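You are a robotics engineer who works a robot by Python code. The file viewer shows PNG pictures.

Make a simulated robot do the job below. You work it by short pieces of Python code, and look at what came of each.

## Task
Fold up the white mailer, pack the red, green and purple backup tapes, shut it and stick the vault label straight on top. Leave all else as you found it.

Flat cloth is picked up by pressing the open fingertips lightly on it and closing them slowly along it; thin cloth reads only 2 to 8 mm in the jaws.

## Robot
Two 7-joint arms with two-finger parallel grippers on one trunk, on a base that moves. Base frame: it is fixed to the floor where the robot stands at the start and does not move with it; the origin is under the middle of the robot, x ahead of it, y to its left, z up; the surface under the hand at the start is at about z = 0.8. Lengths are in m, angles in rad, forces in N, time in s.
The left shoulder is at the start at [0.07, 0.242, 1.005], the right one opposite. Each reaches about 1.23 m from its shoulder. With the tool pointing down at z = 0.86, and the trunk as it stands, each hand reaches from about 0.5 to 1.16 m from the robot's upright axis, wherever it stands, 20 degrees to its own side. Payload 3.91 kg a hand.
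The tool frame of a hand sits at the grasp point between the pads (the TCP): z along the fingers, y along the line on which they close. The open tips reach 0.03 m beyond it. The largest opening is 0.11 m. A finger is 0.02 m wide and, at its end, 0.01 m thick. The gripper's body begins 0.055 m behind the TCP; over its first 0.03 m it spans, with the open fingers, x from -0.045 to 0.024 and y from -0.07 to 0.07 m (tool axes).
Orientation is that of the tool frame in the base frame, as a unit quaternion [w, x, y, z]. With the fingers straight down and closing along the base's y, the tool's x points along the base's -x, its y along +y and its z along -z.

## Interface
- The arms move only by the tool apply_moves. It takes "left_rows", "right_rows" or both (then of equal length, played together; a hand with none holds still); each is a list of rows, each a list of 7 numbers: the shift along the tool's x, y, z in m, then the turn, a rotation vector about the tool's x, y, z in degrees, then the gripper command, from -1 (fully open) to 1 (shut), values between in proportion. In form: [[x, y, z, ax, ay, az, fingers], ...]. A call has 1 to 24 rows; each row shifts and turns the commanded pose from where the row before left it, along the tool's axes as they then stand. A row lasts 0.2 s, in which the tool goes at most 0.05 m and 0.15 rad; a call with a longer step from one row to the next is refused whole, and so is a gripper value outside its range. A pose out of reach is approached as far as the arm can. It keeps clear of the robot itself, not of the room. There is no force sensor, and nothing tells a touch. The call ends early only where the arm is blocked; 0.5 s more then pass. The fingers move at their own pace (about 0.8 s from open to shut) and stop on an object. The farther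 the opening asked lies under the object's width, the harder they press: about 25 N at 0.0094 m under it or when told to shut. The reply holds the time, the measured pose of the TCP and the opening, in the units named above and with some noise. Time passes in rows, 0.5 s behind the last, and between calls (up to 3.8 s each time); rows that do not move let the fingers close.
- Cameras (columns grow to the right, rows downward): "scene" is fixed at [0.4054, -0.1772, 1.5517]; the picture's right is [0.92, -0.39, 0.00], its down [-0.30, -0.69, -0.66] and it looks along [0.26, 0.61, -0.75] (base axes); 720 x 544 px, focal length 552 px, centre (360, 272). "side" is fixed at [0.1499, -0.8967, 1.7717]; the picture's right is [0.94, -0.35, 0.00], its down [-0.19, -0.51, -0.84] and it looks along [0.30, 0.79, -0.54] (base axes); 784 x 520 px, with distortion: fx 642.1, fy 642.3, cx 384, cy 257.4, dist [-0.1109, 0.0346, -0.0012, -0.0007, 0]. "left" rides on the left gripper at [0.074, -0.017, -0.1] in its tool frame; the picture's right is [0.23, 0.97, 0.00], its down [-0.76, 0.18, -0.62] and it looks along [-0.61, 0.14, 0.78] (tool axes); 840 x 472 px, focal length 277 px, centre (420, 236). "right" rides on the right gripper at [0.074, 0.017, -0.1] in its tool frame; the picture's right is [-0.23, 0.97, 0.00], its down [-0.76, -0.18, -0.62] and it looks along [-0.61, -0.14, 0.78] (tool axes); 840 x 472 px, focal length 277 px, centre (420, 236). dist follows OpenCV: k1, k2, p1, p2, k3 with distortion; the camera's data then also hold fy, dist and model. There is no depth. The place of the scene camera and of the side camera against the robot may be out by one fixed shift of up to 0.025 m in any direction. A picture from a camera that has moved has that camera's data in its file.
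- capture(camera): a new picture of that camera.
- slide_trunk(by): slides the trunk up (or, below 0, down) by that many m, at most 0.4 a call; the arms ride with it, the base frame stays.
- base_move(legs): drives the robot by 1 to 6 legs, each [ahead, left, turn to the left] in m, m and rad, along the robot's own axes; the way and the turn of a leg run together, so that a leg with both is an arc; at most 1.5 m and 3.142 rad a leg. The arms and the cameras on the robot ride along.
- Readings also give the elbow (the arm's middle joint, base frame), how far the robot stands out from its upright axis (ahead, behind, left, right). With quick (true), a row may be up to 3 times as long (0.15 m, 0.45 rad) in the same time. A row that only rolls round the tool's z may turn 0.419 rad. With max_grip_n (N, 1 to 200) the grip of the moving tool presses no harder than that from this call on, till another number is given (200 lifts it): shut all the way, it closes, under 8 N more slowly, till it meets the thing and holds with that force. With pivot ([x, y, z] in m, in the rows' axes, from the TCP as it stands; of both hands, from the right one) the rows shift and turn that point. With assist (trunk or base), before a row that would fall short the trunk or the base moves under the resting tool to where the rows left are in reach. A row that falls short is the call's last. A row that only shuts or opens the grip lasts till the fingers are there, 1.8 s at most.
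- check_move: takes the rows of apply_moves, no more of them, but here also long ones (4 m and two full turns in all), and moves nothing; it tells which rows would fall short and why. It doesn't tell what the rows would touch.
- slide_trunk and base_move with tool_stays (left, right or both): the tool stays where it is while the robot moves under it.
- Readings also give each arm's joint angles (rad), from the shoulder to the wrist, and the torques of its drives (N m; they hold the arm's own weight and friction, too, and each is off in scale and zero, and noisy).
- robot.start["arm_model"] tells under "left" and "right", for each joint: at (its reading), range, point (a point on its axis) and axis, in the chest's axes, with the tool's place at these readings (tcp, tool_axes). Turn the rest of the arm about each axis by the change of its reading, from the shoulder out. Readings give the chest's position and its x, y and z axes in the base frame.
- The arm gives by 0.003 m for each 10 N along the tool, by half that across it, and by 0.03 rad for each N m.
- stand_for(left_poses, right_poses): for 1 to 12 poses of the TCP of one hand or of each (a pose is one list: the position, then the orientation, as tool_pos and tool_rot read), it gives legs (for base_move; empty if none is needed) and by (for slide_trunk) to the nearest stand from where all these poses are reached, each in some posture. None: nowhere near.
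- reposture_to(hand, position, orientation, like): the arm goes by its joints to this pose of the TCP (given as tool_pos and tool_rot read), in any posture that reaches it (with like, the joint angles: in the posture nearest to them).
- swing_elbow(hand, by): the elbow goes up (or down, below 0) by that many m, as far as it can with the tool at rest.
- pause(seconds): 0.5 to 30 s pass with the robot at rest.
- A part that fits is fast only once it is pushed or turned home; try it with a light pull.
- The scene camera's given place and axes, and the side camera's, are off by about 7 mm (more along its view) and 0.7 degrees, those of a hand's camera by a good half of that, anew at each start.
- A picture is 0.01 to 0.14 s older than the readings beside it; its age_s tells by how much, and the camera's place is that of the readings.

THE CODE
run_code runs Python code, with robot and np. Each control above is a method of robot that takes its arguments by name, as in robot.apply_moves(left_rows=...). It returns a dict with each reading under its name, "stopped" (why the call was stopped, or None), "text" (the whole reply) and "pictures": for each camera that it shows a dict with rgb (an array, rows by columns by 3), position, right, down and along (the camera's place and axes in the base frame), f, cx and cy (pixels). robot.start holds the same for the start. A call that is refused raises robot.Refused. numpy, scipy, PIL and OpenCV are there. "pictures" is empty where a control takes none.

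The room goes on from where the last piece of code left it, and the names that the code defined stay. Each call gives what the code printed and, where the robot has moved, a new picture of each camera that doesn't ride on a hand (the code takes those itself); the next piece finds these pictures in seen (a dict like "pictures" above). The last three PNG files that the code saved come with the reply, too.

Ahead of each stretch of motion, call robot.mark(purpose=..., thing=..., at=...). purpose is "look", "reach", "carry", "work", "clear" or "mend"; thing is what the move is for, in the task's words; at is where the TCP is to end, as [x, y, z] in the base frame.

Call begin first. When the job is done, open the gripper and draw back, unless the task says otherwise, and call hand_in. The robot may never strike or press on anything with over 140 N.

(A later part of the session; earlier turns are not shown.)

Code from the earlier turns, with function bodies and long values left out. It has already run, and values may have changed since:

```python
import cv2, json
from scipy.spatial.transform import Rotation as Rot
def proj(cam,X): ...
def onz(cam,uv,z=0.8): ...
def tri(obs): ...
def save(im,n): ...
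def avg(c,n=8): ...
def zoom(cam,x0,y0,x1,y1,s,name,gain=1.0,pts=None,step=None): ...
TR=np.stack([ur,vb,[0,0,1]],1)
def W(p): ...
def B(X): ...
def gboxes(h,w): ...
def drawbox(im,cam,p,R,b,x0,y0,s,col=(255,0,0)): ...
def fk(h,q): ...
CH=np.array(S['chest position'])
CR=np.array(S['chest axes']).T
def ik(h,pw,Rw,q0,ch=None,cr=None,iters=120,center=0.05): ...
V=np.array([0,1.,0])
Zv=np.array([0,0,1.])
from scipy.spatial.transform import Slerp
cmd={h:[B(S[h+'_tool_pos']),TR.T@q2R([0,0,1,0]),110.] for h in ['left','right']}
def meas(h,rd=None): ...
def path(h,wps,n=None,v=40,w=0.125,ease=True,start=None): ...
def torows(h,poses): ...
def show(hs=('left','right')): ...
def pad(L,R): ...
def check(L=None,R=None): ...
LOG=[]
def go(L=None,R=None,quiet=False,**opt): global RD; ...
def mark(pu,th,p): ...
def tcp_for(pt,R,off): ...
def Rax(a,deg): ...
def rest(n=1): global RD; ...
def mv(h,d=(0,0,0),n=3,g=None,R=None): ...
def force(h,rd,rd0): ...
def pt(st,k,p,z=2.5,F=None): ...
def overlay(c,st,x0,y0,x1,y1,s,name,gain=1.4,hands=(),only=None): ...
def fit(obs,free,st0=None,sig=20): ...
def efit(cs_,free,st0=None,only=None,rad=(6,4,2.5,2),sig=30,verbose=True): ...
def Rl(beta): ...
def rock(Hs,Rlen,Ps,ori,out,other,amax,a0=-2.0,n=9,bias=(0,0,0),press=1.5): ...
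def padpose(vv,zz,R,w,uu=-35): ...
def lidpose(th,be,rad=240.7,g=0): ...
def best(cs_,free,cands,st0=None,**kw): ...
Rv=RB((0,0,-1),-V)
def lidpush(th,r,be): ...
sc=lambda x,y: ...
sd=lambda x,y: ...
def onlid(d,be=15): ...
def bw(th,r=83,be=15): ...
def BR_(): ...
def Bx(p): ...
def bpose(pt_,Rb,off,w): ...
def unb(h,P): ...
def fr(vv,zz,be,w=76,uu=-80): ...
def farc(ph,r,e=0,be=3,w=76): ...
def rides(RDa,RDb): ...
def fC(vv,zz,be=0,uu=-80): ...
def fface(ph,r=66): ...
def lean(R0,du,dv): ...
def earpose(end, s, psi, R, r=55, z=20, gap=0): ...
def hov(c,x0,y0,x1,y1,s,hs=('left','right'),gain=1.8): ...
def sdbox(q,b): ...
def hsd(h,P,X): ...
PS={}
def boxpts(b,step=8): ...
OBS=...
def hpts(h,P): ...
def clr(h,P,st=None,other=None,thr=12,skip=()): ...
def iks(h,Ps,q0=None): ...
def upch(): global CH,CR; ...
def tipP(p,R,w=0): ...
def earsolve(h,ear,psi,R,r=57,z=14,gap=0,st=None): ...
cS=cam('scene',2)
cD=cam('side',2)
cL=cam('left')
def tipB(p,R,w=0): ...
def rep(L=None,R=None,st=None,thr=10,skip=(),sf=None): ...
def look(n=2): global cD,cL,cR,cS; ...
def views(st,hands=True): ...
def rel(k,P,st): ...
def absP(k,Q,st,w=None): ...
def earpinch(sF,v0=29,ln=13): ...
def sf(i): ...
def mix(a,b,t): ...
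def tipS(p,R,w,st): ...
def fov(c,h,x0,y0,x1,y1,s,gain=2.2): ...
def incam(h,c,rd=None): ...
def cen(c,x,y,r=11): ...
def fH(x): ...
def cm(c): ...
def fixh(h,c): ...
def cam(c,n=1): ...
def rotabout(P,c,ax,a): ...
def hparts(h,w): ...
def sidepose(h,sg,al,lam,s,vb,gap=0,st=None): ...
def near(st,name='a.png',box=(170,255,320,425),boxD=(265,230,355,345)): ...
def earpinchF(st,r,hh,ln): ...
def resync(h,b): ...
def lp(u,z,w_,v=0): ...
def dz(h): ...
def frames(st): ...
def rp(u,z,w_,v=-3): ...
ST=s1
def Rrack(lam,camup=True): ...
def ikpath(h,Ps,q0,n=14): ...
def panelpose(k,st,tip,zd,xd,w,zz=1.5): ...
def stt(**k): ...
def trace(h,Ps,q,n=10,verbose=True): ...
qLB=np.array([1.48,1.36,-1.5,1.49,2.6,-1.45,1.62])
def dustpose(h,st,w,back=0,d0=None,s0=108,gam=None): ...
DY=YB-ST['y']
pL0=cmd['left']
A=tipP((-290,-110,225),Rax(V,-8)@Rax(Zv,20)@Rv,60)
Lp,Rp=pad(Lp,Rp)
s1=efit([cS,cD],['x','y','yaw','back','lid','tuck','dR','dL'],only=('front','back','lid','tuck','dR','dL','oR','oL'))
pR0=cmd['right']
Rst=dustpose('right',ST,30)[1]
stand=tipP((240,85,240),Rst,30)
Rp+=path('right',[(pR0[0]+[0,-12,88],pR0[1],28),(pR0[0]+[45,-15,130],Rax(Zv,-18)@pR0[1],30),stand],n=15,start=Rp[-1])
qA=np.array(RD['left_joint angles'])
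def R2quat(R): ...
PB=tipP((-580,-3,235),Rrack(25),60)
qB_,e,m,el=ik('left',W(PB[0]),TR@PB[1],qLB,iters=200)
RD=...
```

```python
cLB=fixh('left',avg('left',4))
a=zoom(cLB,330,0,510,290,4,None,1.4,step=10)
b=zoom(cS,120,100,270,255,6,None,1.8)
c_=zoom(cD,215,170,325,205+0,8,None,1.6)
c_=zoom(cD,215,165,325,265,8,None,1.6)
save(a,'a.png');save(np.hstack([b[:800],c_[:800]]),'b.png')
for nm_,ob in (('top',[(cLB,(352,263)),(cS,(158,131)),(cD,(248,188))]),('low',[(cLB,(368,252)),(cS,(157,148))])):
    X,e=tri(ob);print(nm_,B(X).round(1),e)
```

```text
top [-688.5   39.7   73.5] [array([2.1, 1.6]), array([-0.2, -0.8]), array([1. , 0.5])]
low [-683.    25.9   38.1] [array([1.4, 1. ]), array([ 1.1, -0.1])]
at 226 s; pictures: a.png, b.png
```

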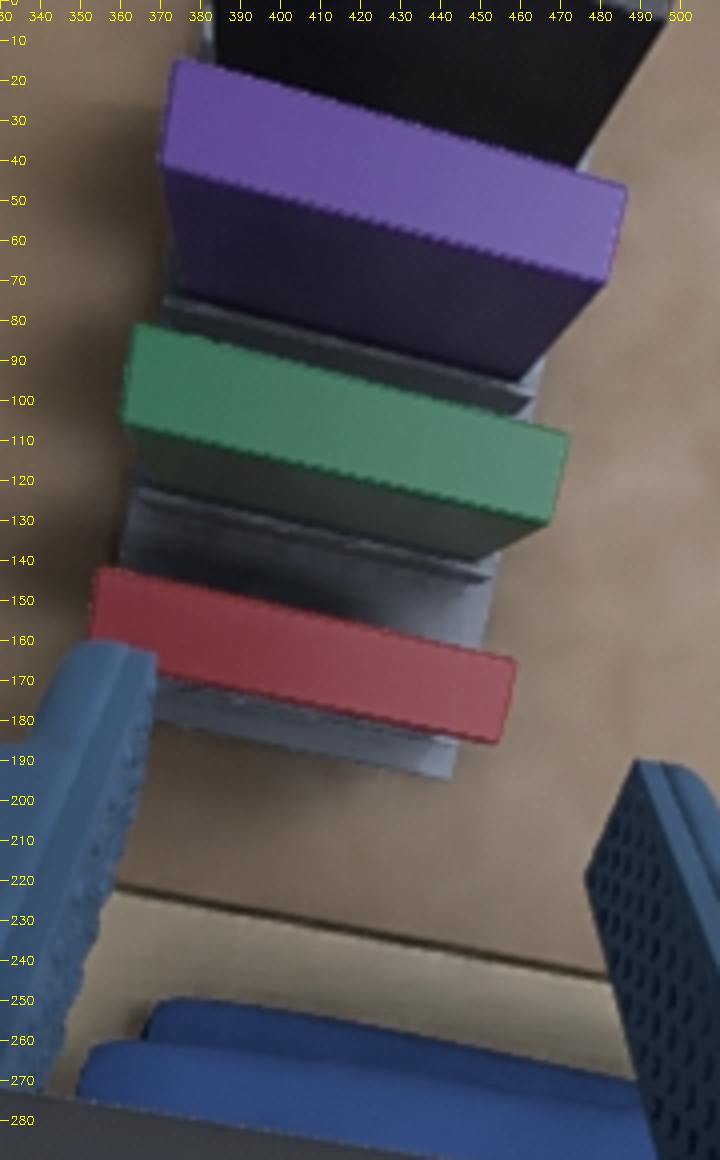

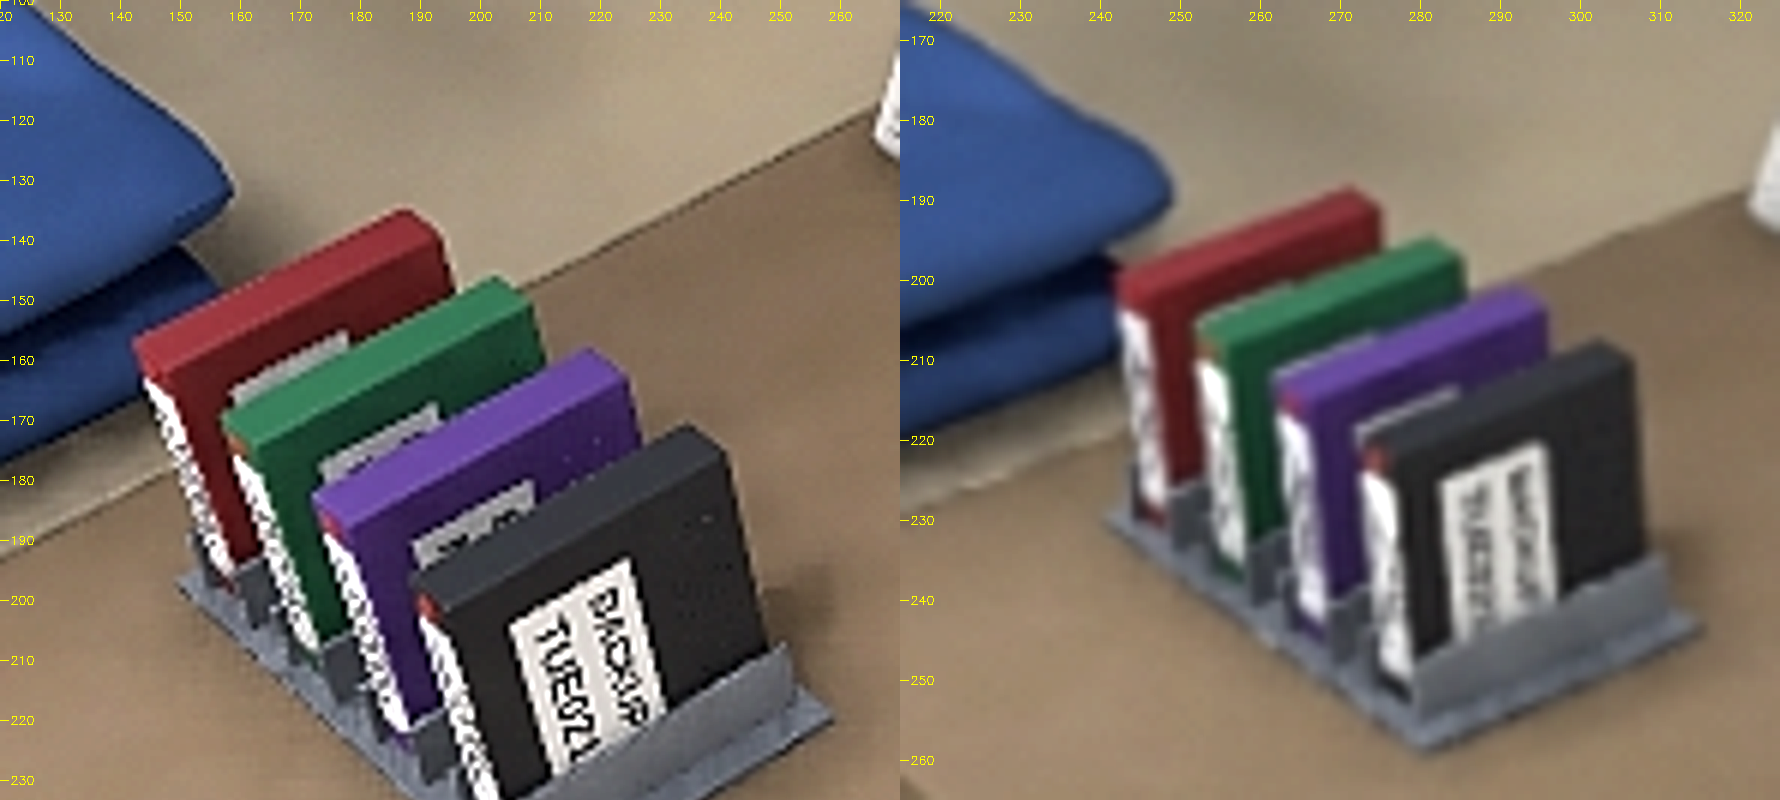

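```python
TL={'red':{'BR':(354.3,141.8),'FR':(459.0,164.8),'FL':(454.3,186.0)},
'green':{'BR':(363.8,81.0),'FR':(472.5,108.5),'FL':(467.3,131.3),'BL':(360,104.3)},
'purple':{'BR':(373.8,14.5),'FR':(487,46.5),'FL':(481.8,71.3),'BL':(369.5,40)}}
TS={'red':{'FL':(142,156.7),'BL':(187.5,134.5),'BR':(193.8,138.7),'FR':(147,162)},
'green':{'FL':(157,168),'BL':(202.7,145.8),'BR':(208.8,150.3),'FR':(162.5,173.3)},
'purple':{'FL':(172,181.7),'BL':(218,157.8),'BR':(224.7,162.7),'FR':(177.8,187)}}
for k in TL:
    for c_ in TL[k]:
        X,e=tri([(cLB,TL[k][c_]),(cS,TS[k][c_])]);print(k,c_,B(X).round(1),e,[B(onz(cLB,TL[k][c_],0.8+z_/1000)).round(1)[:2] for z_ in (108,112)])
print('cam',B(cLB['position']).round(1))
# cloth silhouettes
for uv in [(368,252),(420,257),(490,271)]: print([B(onz(cLB,uv,0.8+z_/1000)).round(0).tolist() for z_ in (10,25,40)])
for uv in [(352,263),(420,269),(490,279)]: print([B(onz(cLB,uv,0.8+z_/1000)).round(0).tolist() for z_ in (50,65,80)])
print('table edge',B(onz(cLB,(360,221),0.8)).round(1),B(onz(cLB,(480,244),0.8)).round(1))
for uv in [(150,120),(130,103),(110,88),(90,77),(70,72),(40,76)]: print(uv,[B(onz(cS,uv,0.8+z_/1000)).round(0).tolist() for z_ in (80,100,120)])
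for uv in [(240,181),(225,172),(210,163),(195,157),(175,156)]: print(uv,[B(onz(cD,uv,0.8+z_/1000)).round(0).tolist() for z_ in (80,100,120)])
```

```text
red BR [-557.1   53.8  111.9] [array([0.7, 0.5]), array([ 0.4, -0.1])] [array([-556.6,   55.1]), array([-556.8,   54.5])]
red FR [-557.1  -47.9  110.1] [array([1.8, 1.5]), array([1.3, 0. ])] [array([-556. ,  -46.3]), array([-556.3,  -45.4])]
red FL [-577.4  -47.3  111. ] [array([1.2, 1. ]), array([0.9, 0.1])] [array([-576.8,  -46.6]), array([-576.7,  -45.7])]
green BR [-505.4   53.6  111.8] [array([0.8, 0.5]), array([ 0.3, -0.1])] [array([-504.2,   54.9]), array([-505.2,   54.3])]
green FR [-505.4  -46.7  112.4] [array([1. , 0.9]), array([ 0.7, -0. ])] [array([-503.9,  -46.5]), array([-504.9,  -45.6])]
green FL [-525.6  -46.3  112.9] [array([0.7, 0.6]), array([0.5, 0. ])] [array([-524.4,  -46.7]), array([-525.1,  -45.8])]
green BL [-524.9   53.4  112.3] [array([1.1, 0.8]), array([ 0.5, -0.2])] [array([-523.8,   55.1]), array([-524.5,   54.5])]
purple BR [-453.6   53.7  110.9] [array([0.9, 0.7]), array([ 0.4, -0.1])] [array([-452.1,   54.9]), array([-453.8,   54.4])]
purple FR [-453.5  -47.   111.6] [array([1.3, 1.1]), array([ 0.9, -0.1])] [array([-451.3,  -46.4]), array([-453.1,  -45.5])]
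purple FL [-473.4  -47.   111.8] [array([0.8, 0.7]), array([ 0.6, -0. ])] [array([-471.7,  -47. ]), array([-473.1,  -46.1])]
purple BL [-473.5   53.4  111.9] [array([1.5, 1.1]), array([ 0.7, -0.3])] [array([-471.6,   55.3]), array([-473. ,   54.7])]
cam [-571.5   15.2  382.1]
[[-691.0, 29.0, 10.0], [-686.0, 28.0, 25.0], [-681.0, 28.0, 40.0]]
[[-685.0, -44.0, 10.0], [-681.0, -42.0, 25.0], [-676.0, -39.0, 40.0]]
[[-688.0, -150.0, 10.0], [-683.0, -144.0, 25.0], [-679.0, -137.0, 40.0]]
[[-696.0, 44.0, 50.0], [-690.0, 43.0, 65.0], [-685.0, 42.0, 80.0]]
[[-689.0, -41.0, 50.0], [-683.0, -38.0, 65.0], [-678.0, -36.0, 80.0]]
[[-686.0, -136.0, 50.0], [-681.0, -129.0, 65.0], [-676.0, -122.0, 80.0]]
table edge [-652.1   47.3    0. ] [-652.8 -128.5    0. ]
(150, 120) [[-723.0, 44.0, 80.0], [-693.0, 32.0, 100.0], [-662.0, 20.0, 120.0]]
(130, 103) [[-813.0, 46.0, 80.0], [-779.0, 35.0, 100.0], [-746.0, 23.0, 120.0]]
(110, 88) [[-901.0, 45.0, 80.0], [-865.0, 33.0, 100.0], [-829.0, 22.0, 120.0]]
(90, 77) [[-978.0, 35.0, 80.0], [-940.0, 24.0, 100.0], [-902.0, 12.0, 120.0]]
(70, 72) [[-1033.0, 12.0, 80.0], [-993.0, 1.0, 100.0], [-953.0, -10.0, 120.0]]
(40, 76) [[-1065.0, -47.0, 80.0], [-1024.0, -56.0, 100.0], [-983.0, -65.0, 120.0]]
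(240, 181) [[-741.0, 40.0, 80.0], [-704.0, 20.0, 100.0], [-668.0, 0.0, 120.0]]
(225, 172) [[-831.0, 38.0, 80.0], [-792.0, 19.0, 100.0], [-753.0, -1.0, 120.0]]
(210, 163) [[-926.0, 37.0, 80.0], [-885.0, 17.0, 100.0], [-844.0, -3.0, 120.0]]
(195, 157) [[-1004.0, 23.0, 80.0], [-961.0, 3.0, 100.0], [-919.0, -16.0, 120.0]]
(175, 156) [[-1058.0, -25.0, 80.0], [-1014.0, -43.0, 100.0], [-971.0, -62.0, 120.0]]
at 226 s; pictures: none, as the robot has not moved
```

```python
TAPE={'red':-566.8,'green':-515.1,'purple':-463.4,'black':-411.7};TV=4.3
def set_tapes(names): OBS['tapes']=np.vstack([boxpts((TAPE[k]-10.7,TAPE[k]+10.7,TV-51,TV+51,6,111),6) for k in names])
set_tapes(['red','green','purple','black'])
cl_=[]
for u_ in np.arange(-680,-1000,-6.):
    for v_ in np.arange(-280,46,8.):
        e_=min(-680-u_,45-v_);cl_.append((u_,v_,70+min(e_,60)**0.5*3.9))
OBS['cloth']=np.array(cl_)
print(OBS['rack'].min(0),OBS['rack'].max(0))
G=tipP((-563,TV,75),Rrack(60),110);H=tipP((-565,TV,127),Rrack(60),110)
print(clr('left',G,thr=25))
def place(n,ln,off,vc=12):
    """n: tapes below; ln: lean; off: tips above the tape's centre at the rack"""
    return tipB((0,vc-off,3+21.5*n+6.5),lean(Rv,0,-ln),102)
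PP=place(0,20,16.5);print(PP[0],clr('left',[PP[0],PP[1],110],thr=25))
Lp=path('left',[H]);rep(Lp,thr=15)
q_=iks('left',Lp)[-1][0]
trace('left',[G,[G[0]+[0,0,130],G[1],102],[PP[0]+[0,-10,130],PP[1],102],PP],q_)
mark('reach','red backup tape',G[0]);go(Lp)
look(2);cLH=fixh('left',avg('left',4))
a=zoom(cLH,200,0,660,330,3.5,None,1.3)
def drawtape(a,c,k,x0,y0,s):
    for z_ in (111,):
        Q=np.array([(TAPE[k]+du_,TV+dv_,z_) for du_,dv_ in ((-10.7,-51),(10.7,-51),(10.7,51),(-10.7,51))])
        cv2.polylines(a,[((proj(c,W(Q))-[x0,y0])*s).round().astype(np.int32)],True,(255,255,0),1)
for k in TAPE: drawtape(a,cLH,k,200,0,3.5)
p,R,w=meas('left')
for b in gboxes('left',w)[:4]: drawbox(a,cLH,W(p),TR@R,b,200,0,3.5,(0,255,255))
save(a,'b.png')
```

```text
[-593.  -57.    0.] [-383.   61.   25.]
['tapes/tip+ 4.0', 'cloth/sbox 11.1']
[-7.3401 46.7285 37.6908] ['floor/tip- 3.4', 'front/rail 17.0', 'table 6.1']
0 L [-578.   -2.  225.] w65 []
1 L [-575.   -1.  206.] w73 []
2 L [-573.    0.  188.] w81 []
3 L [-570.    1.  170.] w90 []
4 L [-568.    3.  152.] w98 []
5 L [-566.    4.  135.] w106 []
6 L [-565.    4.  127.] w110 ['tapes/tip+ 8.4']
   [-563.    4.   75.] [ 1.34  1.35 -1.33  1.48  2.57 -1.47  1.65] e 0.0000 m 0.30 [-778. -496.  179.]
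   [-563.    4.  205.] [ 1.38  1.32 -1.12  1.46  2.53 -1.6   1.85] e 0.0000 m 0.33 [-773. -480.  189.]
   [ -7.  47. 140.] [ 1.78  0.51 -1.55  1.86  1.44 -1.56  1.37] e 0.0000 m 0.45 [-486. -166.  308.]
   [-7. 57. 10.] [ 1.72  0.5  -1.72  1.87  1.32 -1.4   1.42] e 0.0000 m 0.61 [-484. -158.  269.]
t 227.5
left at [-592.     4.9  143.2] err [-0.97  0.64  1.2 ] rot err [-0.1   0.1   0.08] w 109.9 q [ 1.55  1.37 -1.46  1.5   2.59 -1.5   1.71] elbow [-783. -505.  205.]
right at [241.5  81.9 270.5] err [-2.73 -1.68  0.83] rot err [ 0.15 -0.31 -0.18] w 30.2 q [ 1.86  0.84 -1.47  1.66 -1.3   1.72 -0.72] elbow [ 604. -276.  315.]
at 227 s; pictures: scene, side, b.png
```

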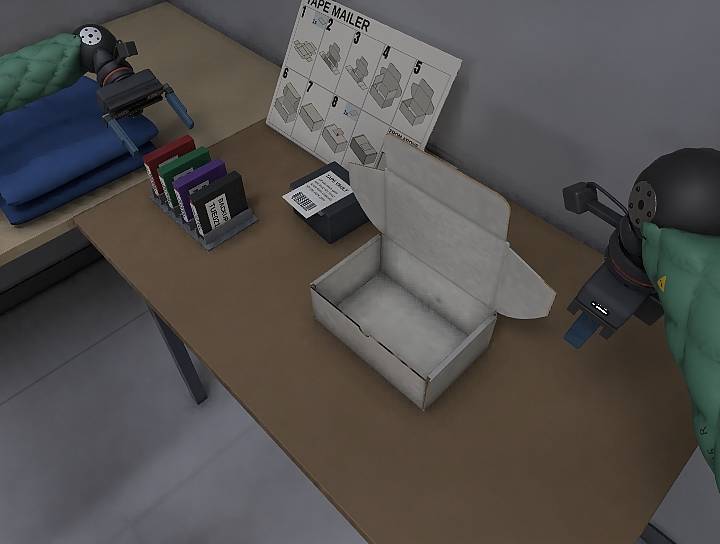

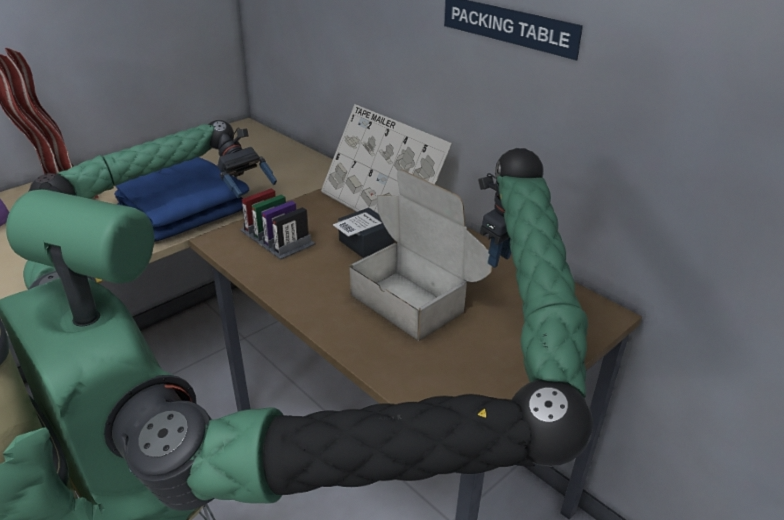

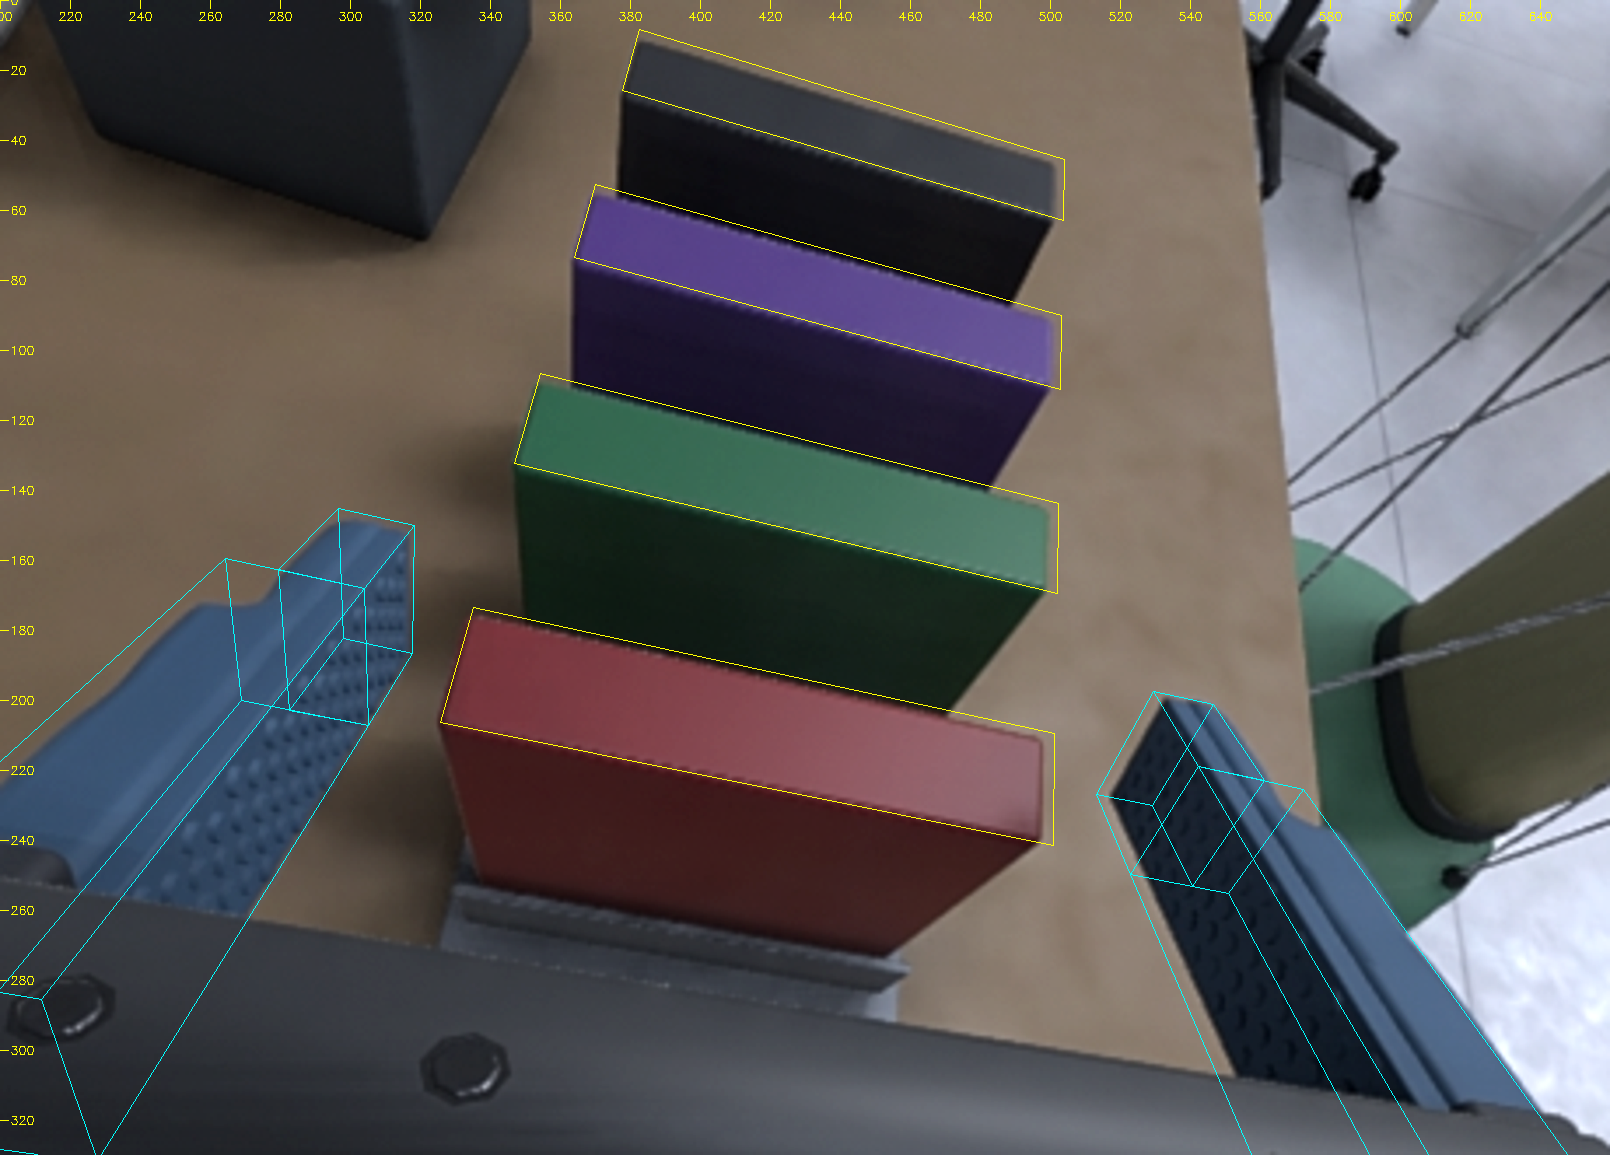

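```python
TV=5.3;set_tapes(['red','green','purple','black'])
G=tipP((-562,5.1,75),Rrack(60),110)
Lp=path('left',[G],n=4)
go(Lp+[[G[0],G[1],88]],quiet=True)
show(('left',))
look(2)
save(np.hstack([zoom(cD,20,110,330,290,3,None,1.3),zoom(cS,0,60,270,240,3,None,1.5)]),'a.png')
save(zoom(cL,150,0,700,330,2.5,None,1.3),'b.png')
```

```text
left at [-586.8    4.9   91.1] err [ 1.15 -0.22  1.1 ] rot err [-0.18  0.92  0.34] w 101.3 q [ 1.54  1.37 -1.54  1.5   2.59 -1.45  1.64] elbow [-783. -501.  196.]
at 230 s; pictures: scene, side, a.png, b.png
```

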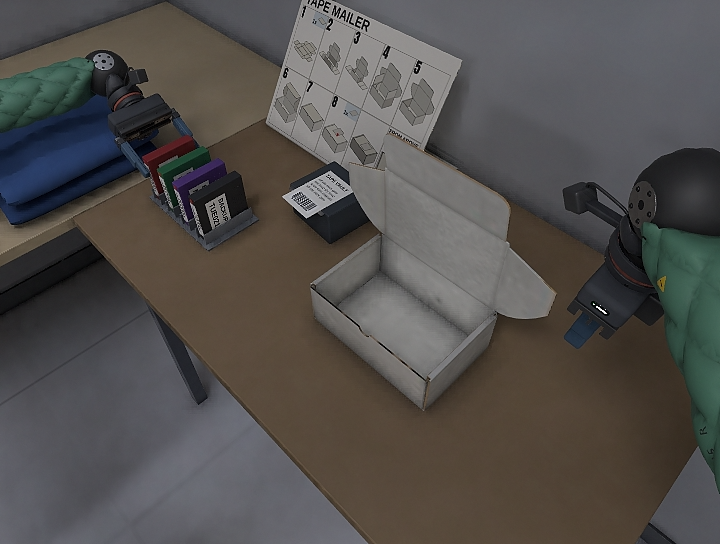

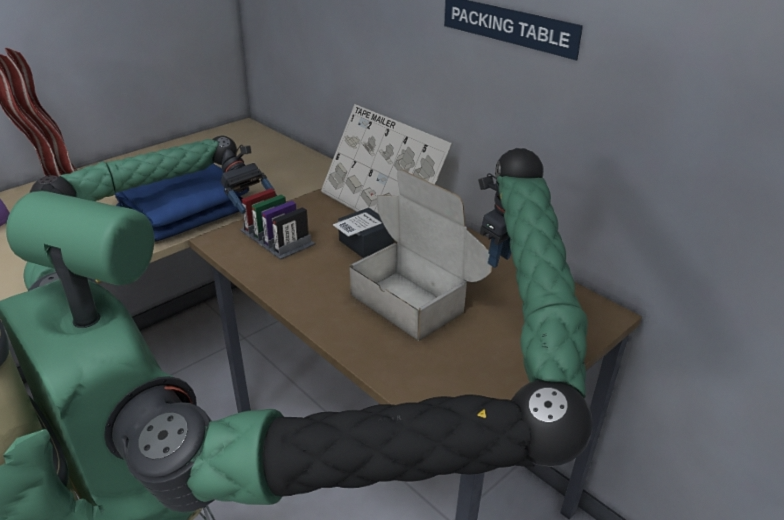

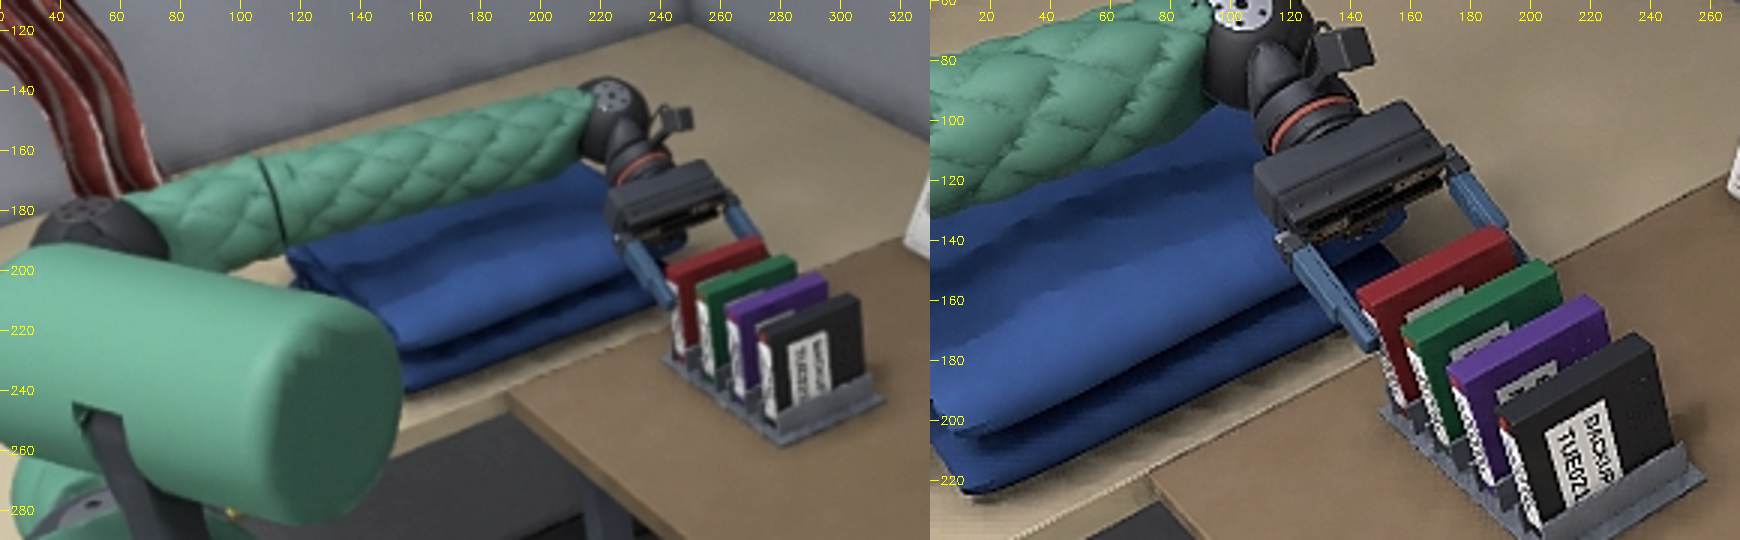

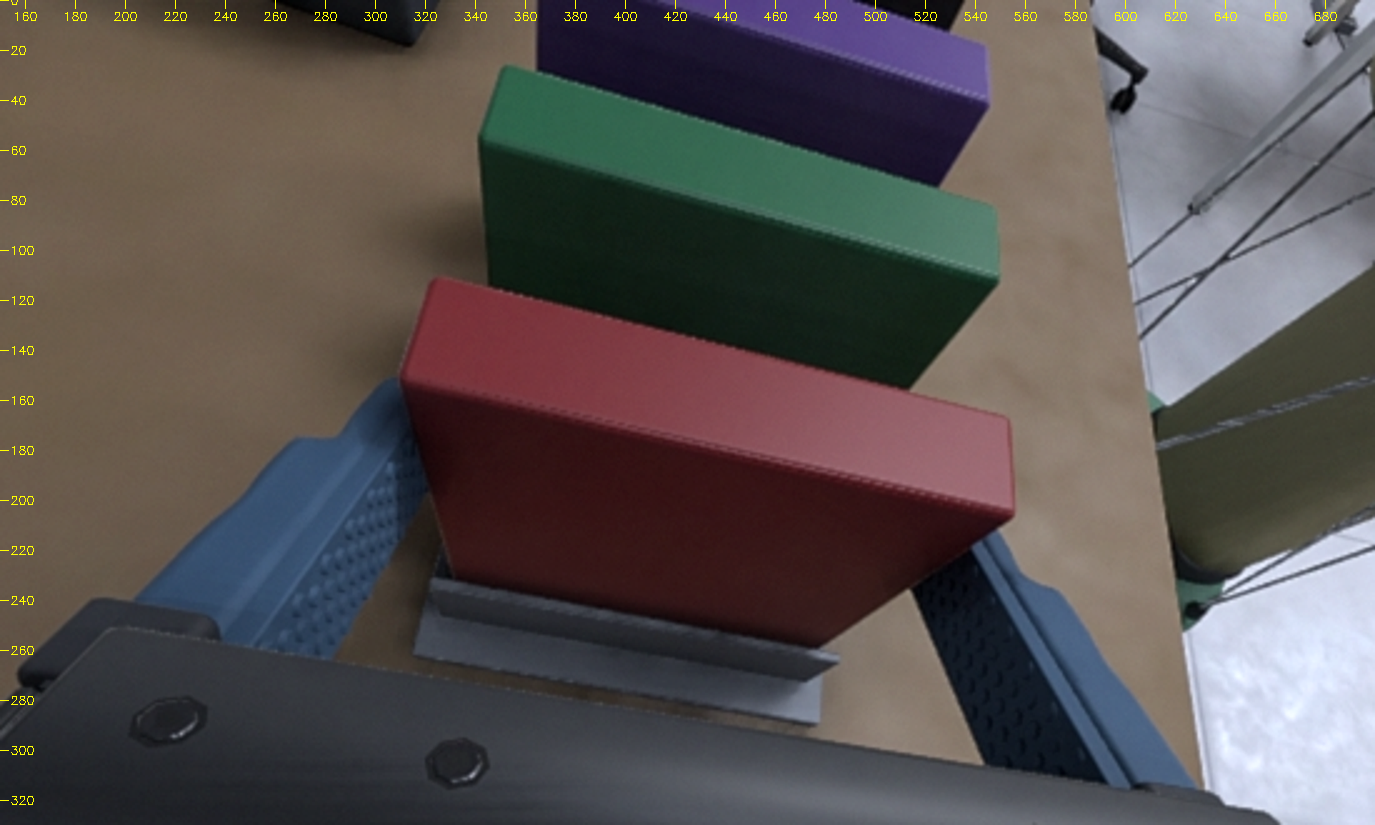

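```python
def grabtape(k):
    p,R,w=meas('left');Q=boxpts((TAPE[k]-10.7,TAPE[k]+10.7,TV-51,TV+51,6,111),6)
    return (Q-p)@R
def tapeclr(Ps,TQ,st=None):
    st=st or ST;F=frames(st)
    from scipy.spatial import cKDTree
    sets={k:pt(st,k,PS[k],z=1.5,F=F) for k in ('front','back','lid','tuck','dL','iL','iR','oL','sL')};sets.update(OBS)
    T={k:cKDTree(v) for k,v in sets.items() if len(v)}
    for i,P in enumerate(Ps):
        X=TQ@P[1].T+P[0];d={k:t.query(X)[0].min() for k,t in T.items()};k=min(d,key=d.get)
        print(i,'tape',X.mean(0).round(0),'low %.0f'%X[:,2].min(),k,'%.0f'%d[k],clr('left',P,thr=15))
TQ=grabtape('red');set_tapes(['green','purple','black'])
G=cmd['left']
def place(n,ln,off,vc=12,w=88): return tipB((0,vc-off,3+21.5*n+5.5),lean(Rv,0,-ln),w)
PP=place(0,20,17.5)
AB=place(0,24,17.5);AB=[AB[0]+[0,-8,125],AB[1],88]
def carry(G,AB):
    S_=Slerp([0,1],Rot.from_matrix([G[1],AB[1]]))
    p1=G[0]+[0,0,60];p2=G[0]+[8,-2,128]
    pm=0.5*(p2+AB[0]);pm[2]=215;pm[1]-=15
    p3=AB[0]+[-55,-8,25]
    return path('left',[(p1,G[1],88),(p2,S_(0.04).as_matrix(),88),(pm,S_(0.52).as_matrix(),88),(p3,S_(0.93).as_matrix(),88),AB],n=22,start=G)
Lp=carry(G,AB)
tapeclr(Lp,TQ);check(Lp)
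```

```text
0 tape [-567.    6.   78.] low 25 rack 1 []
1 tape [-567.    6.  114.] low 62 tapes 30 []
2 tape [-566.    5.  158.] low 105 tapes 28 []
3 tape [-561.    4.  185.] low 130 tapes 33 []
4 tape [-550.    5.  184.] low 125 tapes 27 []
5 tape [-528.    6.  183.] low 122 tapes 15 []
6 tape [-499.    7.  182.] low 119 tapes 8 []
7 tape [-463.    9.  181.] low 117 tapes 11 []
8 tape [-424.   11.  180.] low 117 tapes 6 []
9 tape [-383.   13.  180.] low 117 tapes 6 []
10 tape [-343.   15.  180.] low 117 tapes 17 []
11 tape [-306.   17.  179.] low 119 tapes 43 []
12 tape [-274.   19.  179.] low 122 label 69 []
13 tape [-244.   23.  179.] low 124 dL 51 []
14 tape [-213.   28.  177.] low 127 dL 41 []
15 tape [-182.   33.  175.] low 129 dL 38 []
16 tape [-151.   39.  172.] low 131 lid 34 []
17 tape [-120.   45.  168.] low 133 lid 31 []
18 tape [-88.  51. 164.] low 134 lid 29 []
19 tape [-56.  57. 158.] low 135 lid 27 []
20 tape [-22.  63. 144.] low 126 lid 24 []
21 tape [ -7.  66. 137.] low 120 lid 23 []
every row is in reach
at 230 s; pictures: scene, side
```

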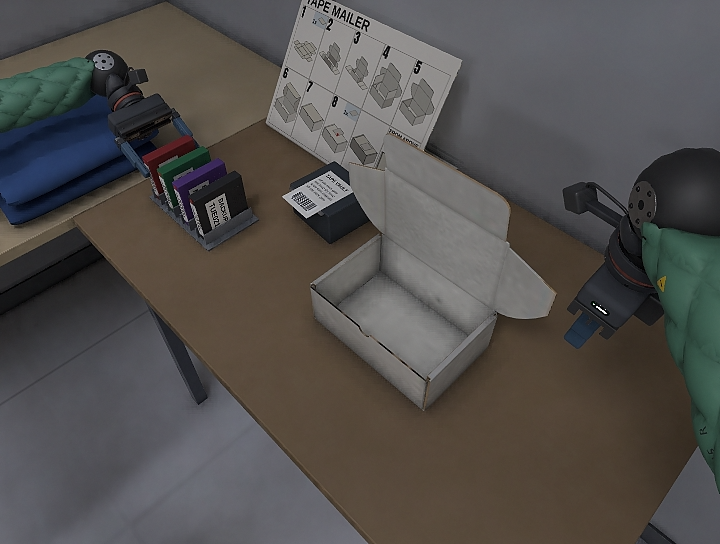

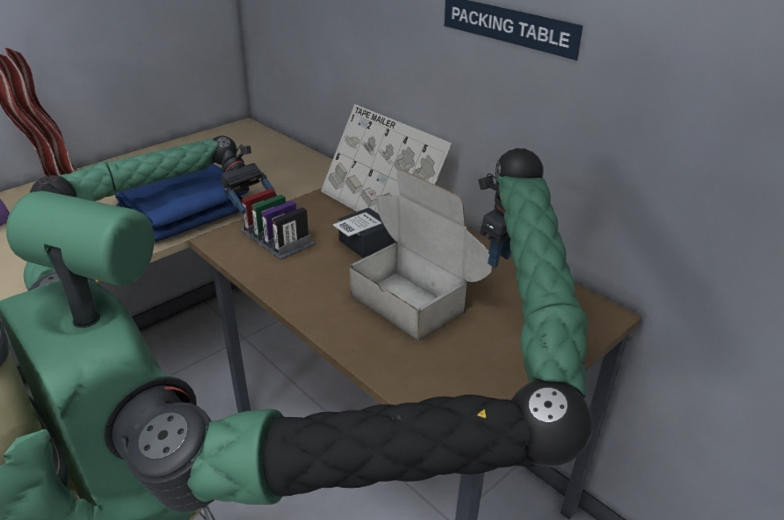

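```python
def carry(G,AB,n=22):
    S_=Slerp([0,1],Rot.from_matrix([G[1],AB[1]]))
    p1=G[0]+[0,0,60];p2=G[0]+[8,-2,140]
    pm=0.5*(p2+AB[0]);pm[2]=252;pm[1]-=15
    p3=AB[0]+[-55,-8,32]
    return path('left',[(p1,G[1],88),(p2,S_(0.04).as_matrix(),88),(pm,S_(0.52).as_matrix(),88),(p3,S_(0.93).as_matrix(),88),AB],n=n,start=G)
Lp=carry(G,AB)
tapeclr(Lp[2:12],TQ)
mark('carry','red backup tape',PP[0]);go(Lp)
look(2)
s1=efit([cL],['x','y','yaw'],only=('front','back','oR','oL','sR','sL','iR','iL'),rad=(10,6,3,2))
s2=efit([cS,cD],['x','y','yaw','back','lid','tuck','dR','dL'],only=('front','back','lid','tuck','dR','dL','oR','oL'))
a=overlay(cL,s1,0,0,840,400,2,None)
p,R,w=meas('left');X=TQ@R.T+p
for uv in proj(cL,W(X[np.abs(X@(R@Rrack(60).T)[:,0]-(X@(R@Rrack(60).T)[:,0]).min())<1.5])): cv2.circle(a,(int(uv[0]*2),int(uv[1]*2)),1,(255,255,0),-1)
save(a,'b.png')
```

```text
0 tape [-566.    5.  159.] low 106 tapes 29 []
1 tape [-562.    4.  194.] low 139 tapes 41 []
2 tape [-554.    5.  200.] low 143 tapes 42 []
3 tape [-535.    6.  204.] low 144 tapes 36 []
4 tape [-506.    7.  207.] low 145 tapes 34 []
5 tape [-471.    9.  210.] low 146 tapes 38 []
6 tape [-431.   10.  212.] low 148 tapes 37 []
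7 tape [-389.   12.  214.] low 150 tapes 39 []
8 tape [-348.   15.  215.] low 153 tapes 45 []
9 tape [-310.   17.  216.] low 156 tapes 66 []
t 234.5
left at [ -5.6  35.2 160.8] err [ 1.71 -0.62 -0.11] rot err [-0.04 -0.19  0.08] w 101.3 q [ 1.87  0.52 -1.65  1.92  1.42 -1.48  1.42] elbow [-495. -178.  340.]
right at [243.2  81.6 271. ] err [-1.   -1.93  1.33] rot err [ 0.14 -0.31 -0.34] w 30.2 q [ 1.86  0.84 -1.48  1.66 -1.3   1.72 -0.71] elbow [ 603. -277.  316.]
{'x': -5.7, 'y': 62.2, 'yaw': 3.3} [71] med 0.83
{'x': -6.8, 'y': 59.4, 'yaw': -0.2, 'back': 77.6, 'lid': 18.3, 'tuck': 4.9, 'dR': 0.4, 'dL': -0.2} [242, 192] med 0.63
at 234 s; pictures: scene, side, b.png
```

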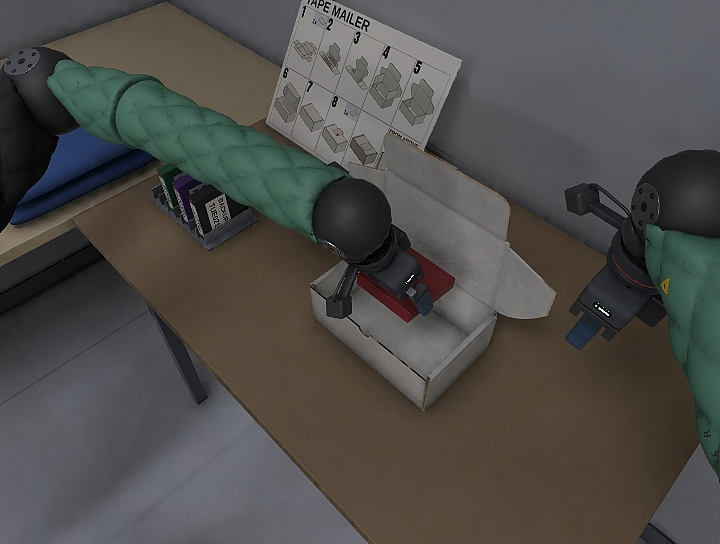

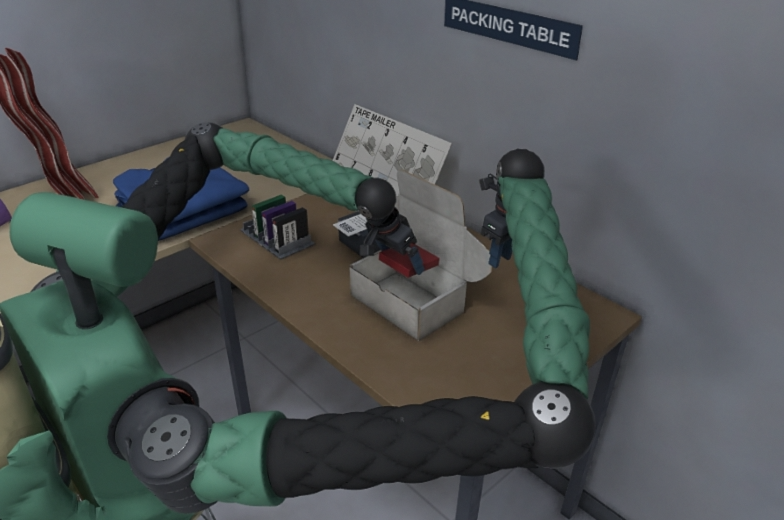

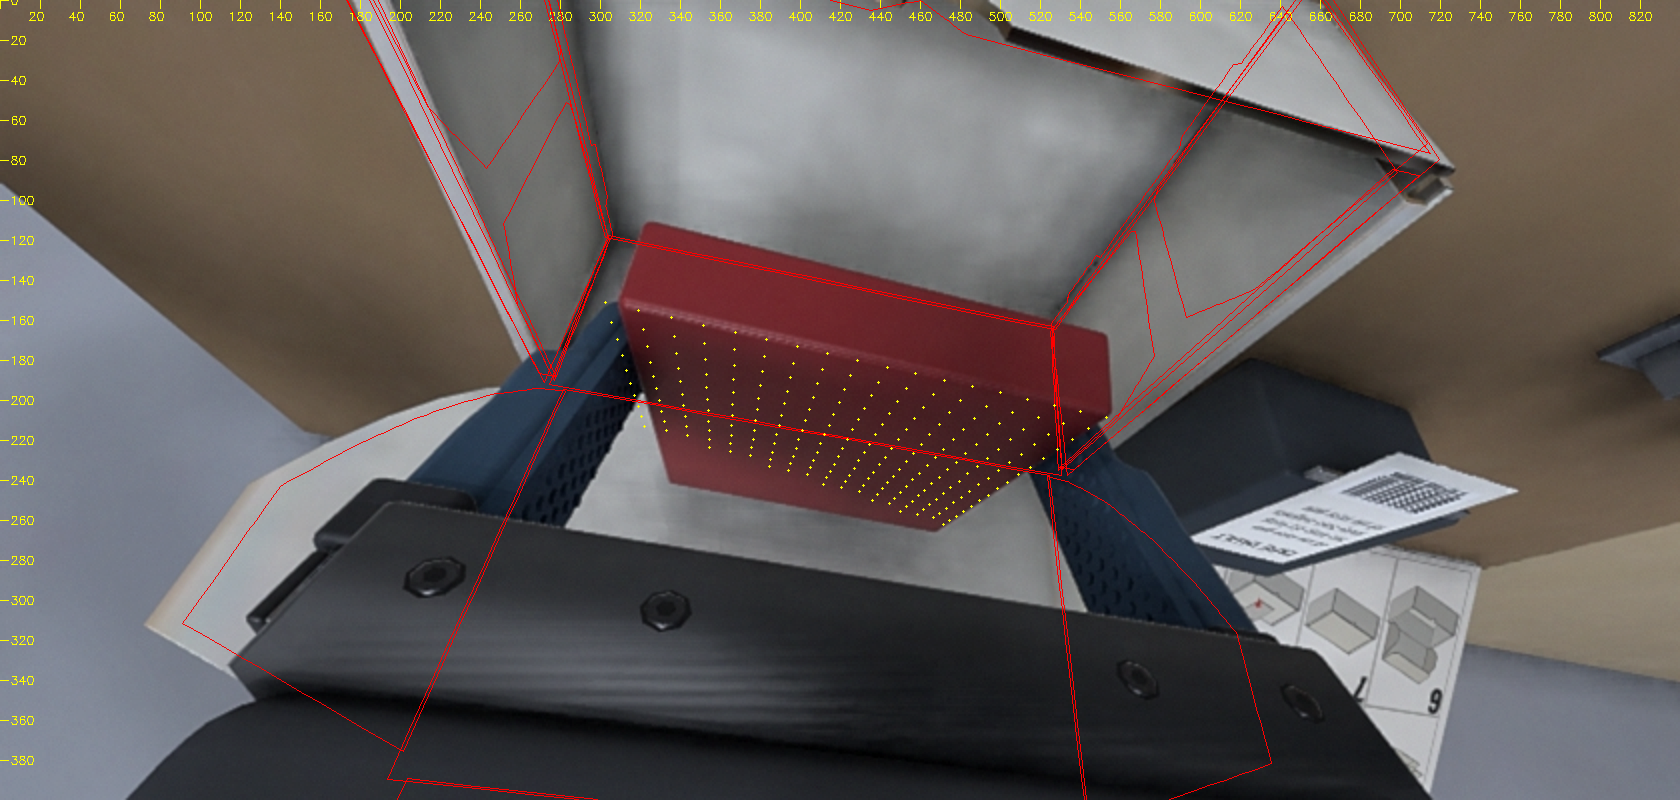

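```python
ST['x']=-6.8;ST['y']=61.5;ST['yaw']=0.3
PP=place(0,21,17.5);PP[0]=PP[0]+[-1,0.6,-0.4]
Lp=path('left',[(PP[0]+[0,-2,45],Slerp([0,1],Rot.from_matrix([cmd['left'][1],PP[1]]))(0.3).as_matrix(),88),(PP[0]+[0,0,12],Slerp([0,1],Rot.from_matrix([cmd['left'][1],PP[1]]))(0.6).as_matrix(),88),PP],n=7)
tapeclr(Lp,TQ)
go(Lp)
look(2)
save(overlay(cL,ST,0,0,840,400,2,None),'b.png')
```

```text
0 tape [ -7.  67. 126.] low 108 lid 22 []
1 tape [ -7.  69. 105.] low 87 lid 21 []
2 tape [-8. 71. 84.] low 66 back 20 []
3 tape [-8. 73. 63.] low 45 back 17 []
4 tape [-8. 74. 42.] low 23 back 14 []
5 tape [-8. 75. 21.] low 2 back 12 ['floor/tip+ 11.1', 'table 13.9']
6 tape [-7. 75. 11.] low -9 back 11 ['floor/tip+ 1.8', 'front/rail 14.4', 'table 4.5']
t 236.4
left at [-5.7 45.5 37.4] err [ 2.06 -0.36  1.29] rot err [1.07 0.02 0.01] w 101.4 q [ 1.74  0.51 -1.73  1.91  1.29 -1.39  1.45] elbow [-488. -164.  279.]
right at [245.4  82.  270.3] err [ 1.17 -1.59  0.63] rot err [ 0.16 -0.15 -0.34] w 30.2 q [ 1.86  0.84 -1.48  1.66 -1.3   1.72 -0.71] elbow [ 604. -281.  315.]
at 236 s; pictures: scene, side, b.png
```

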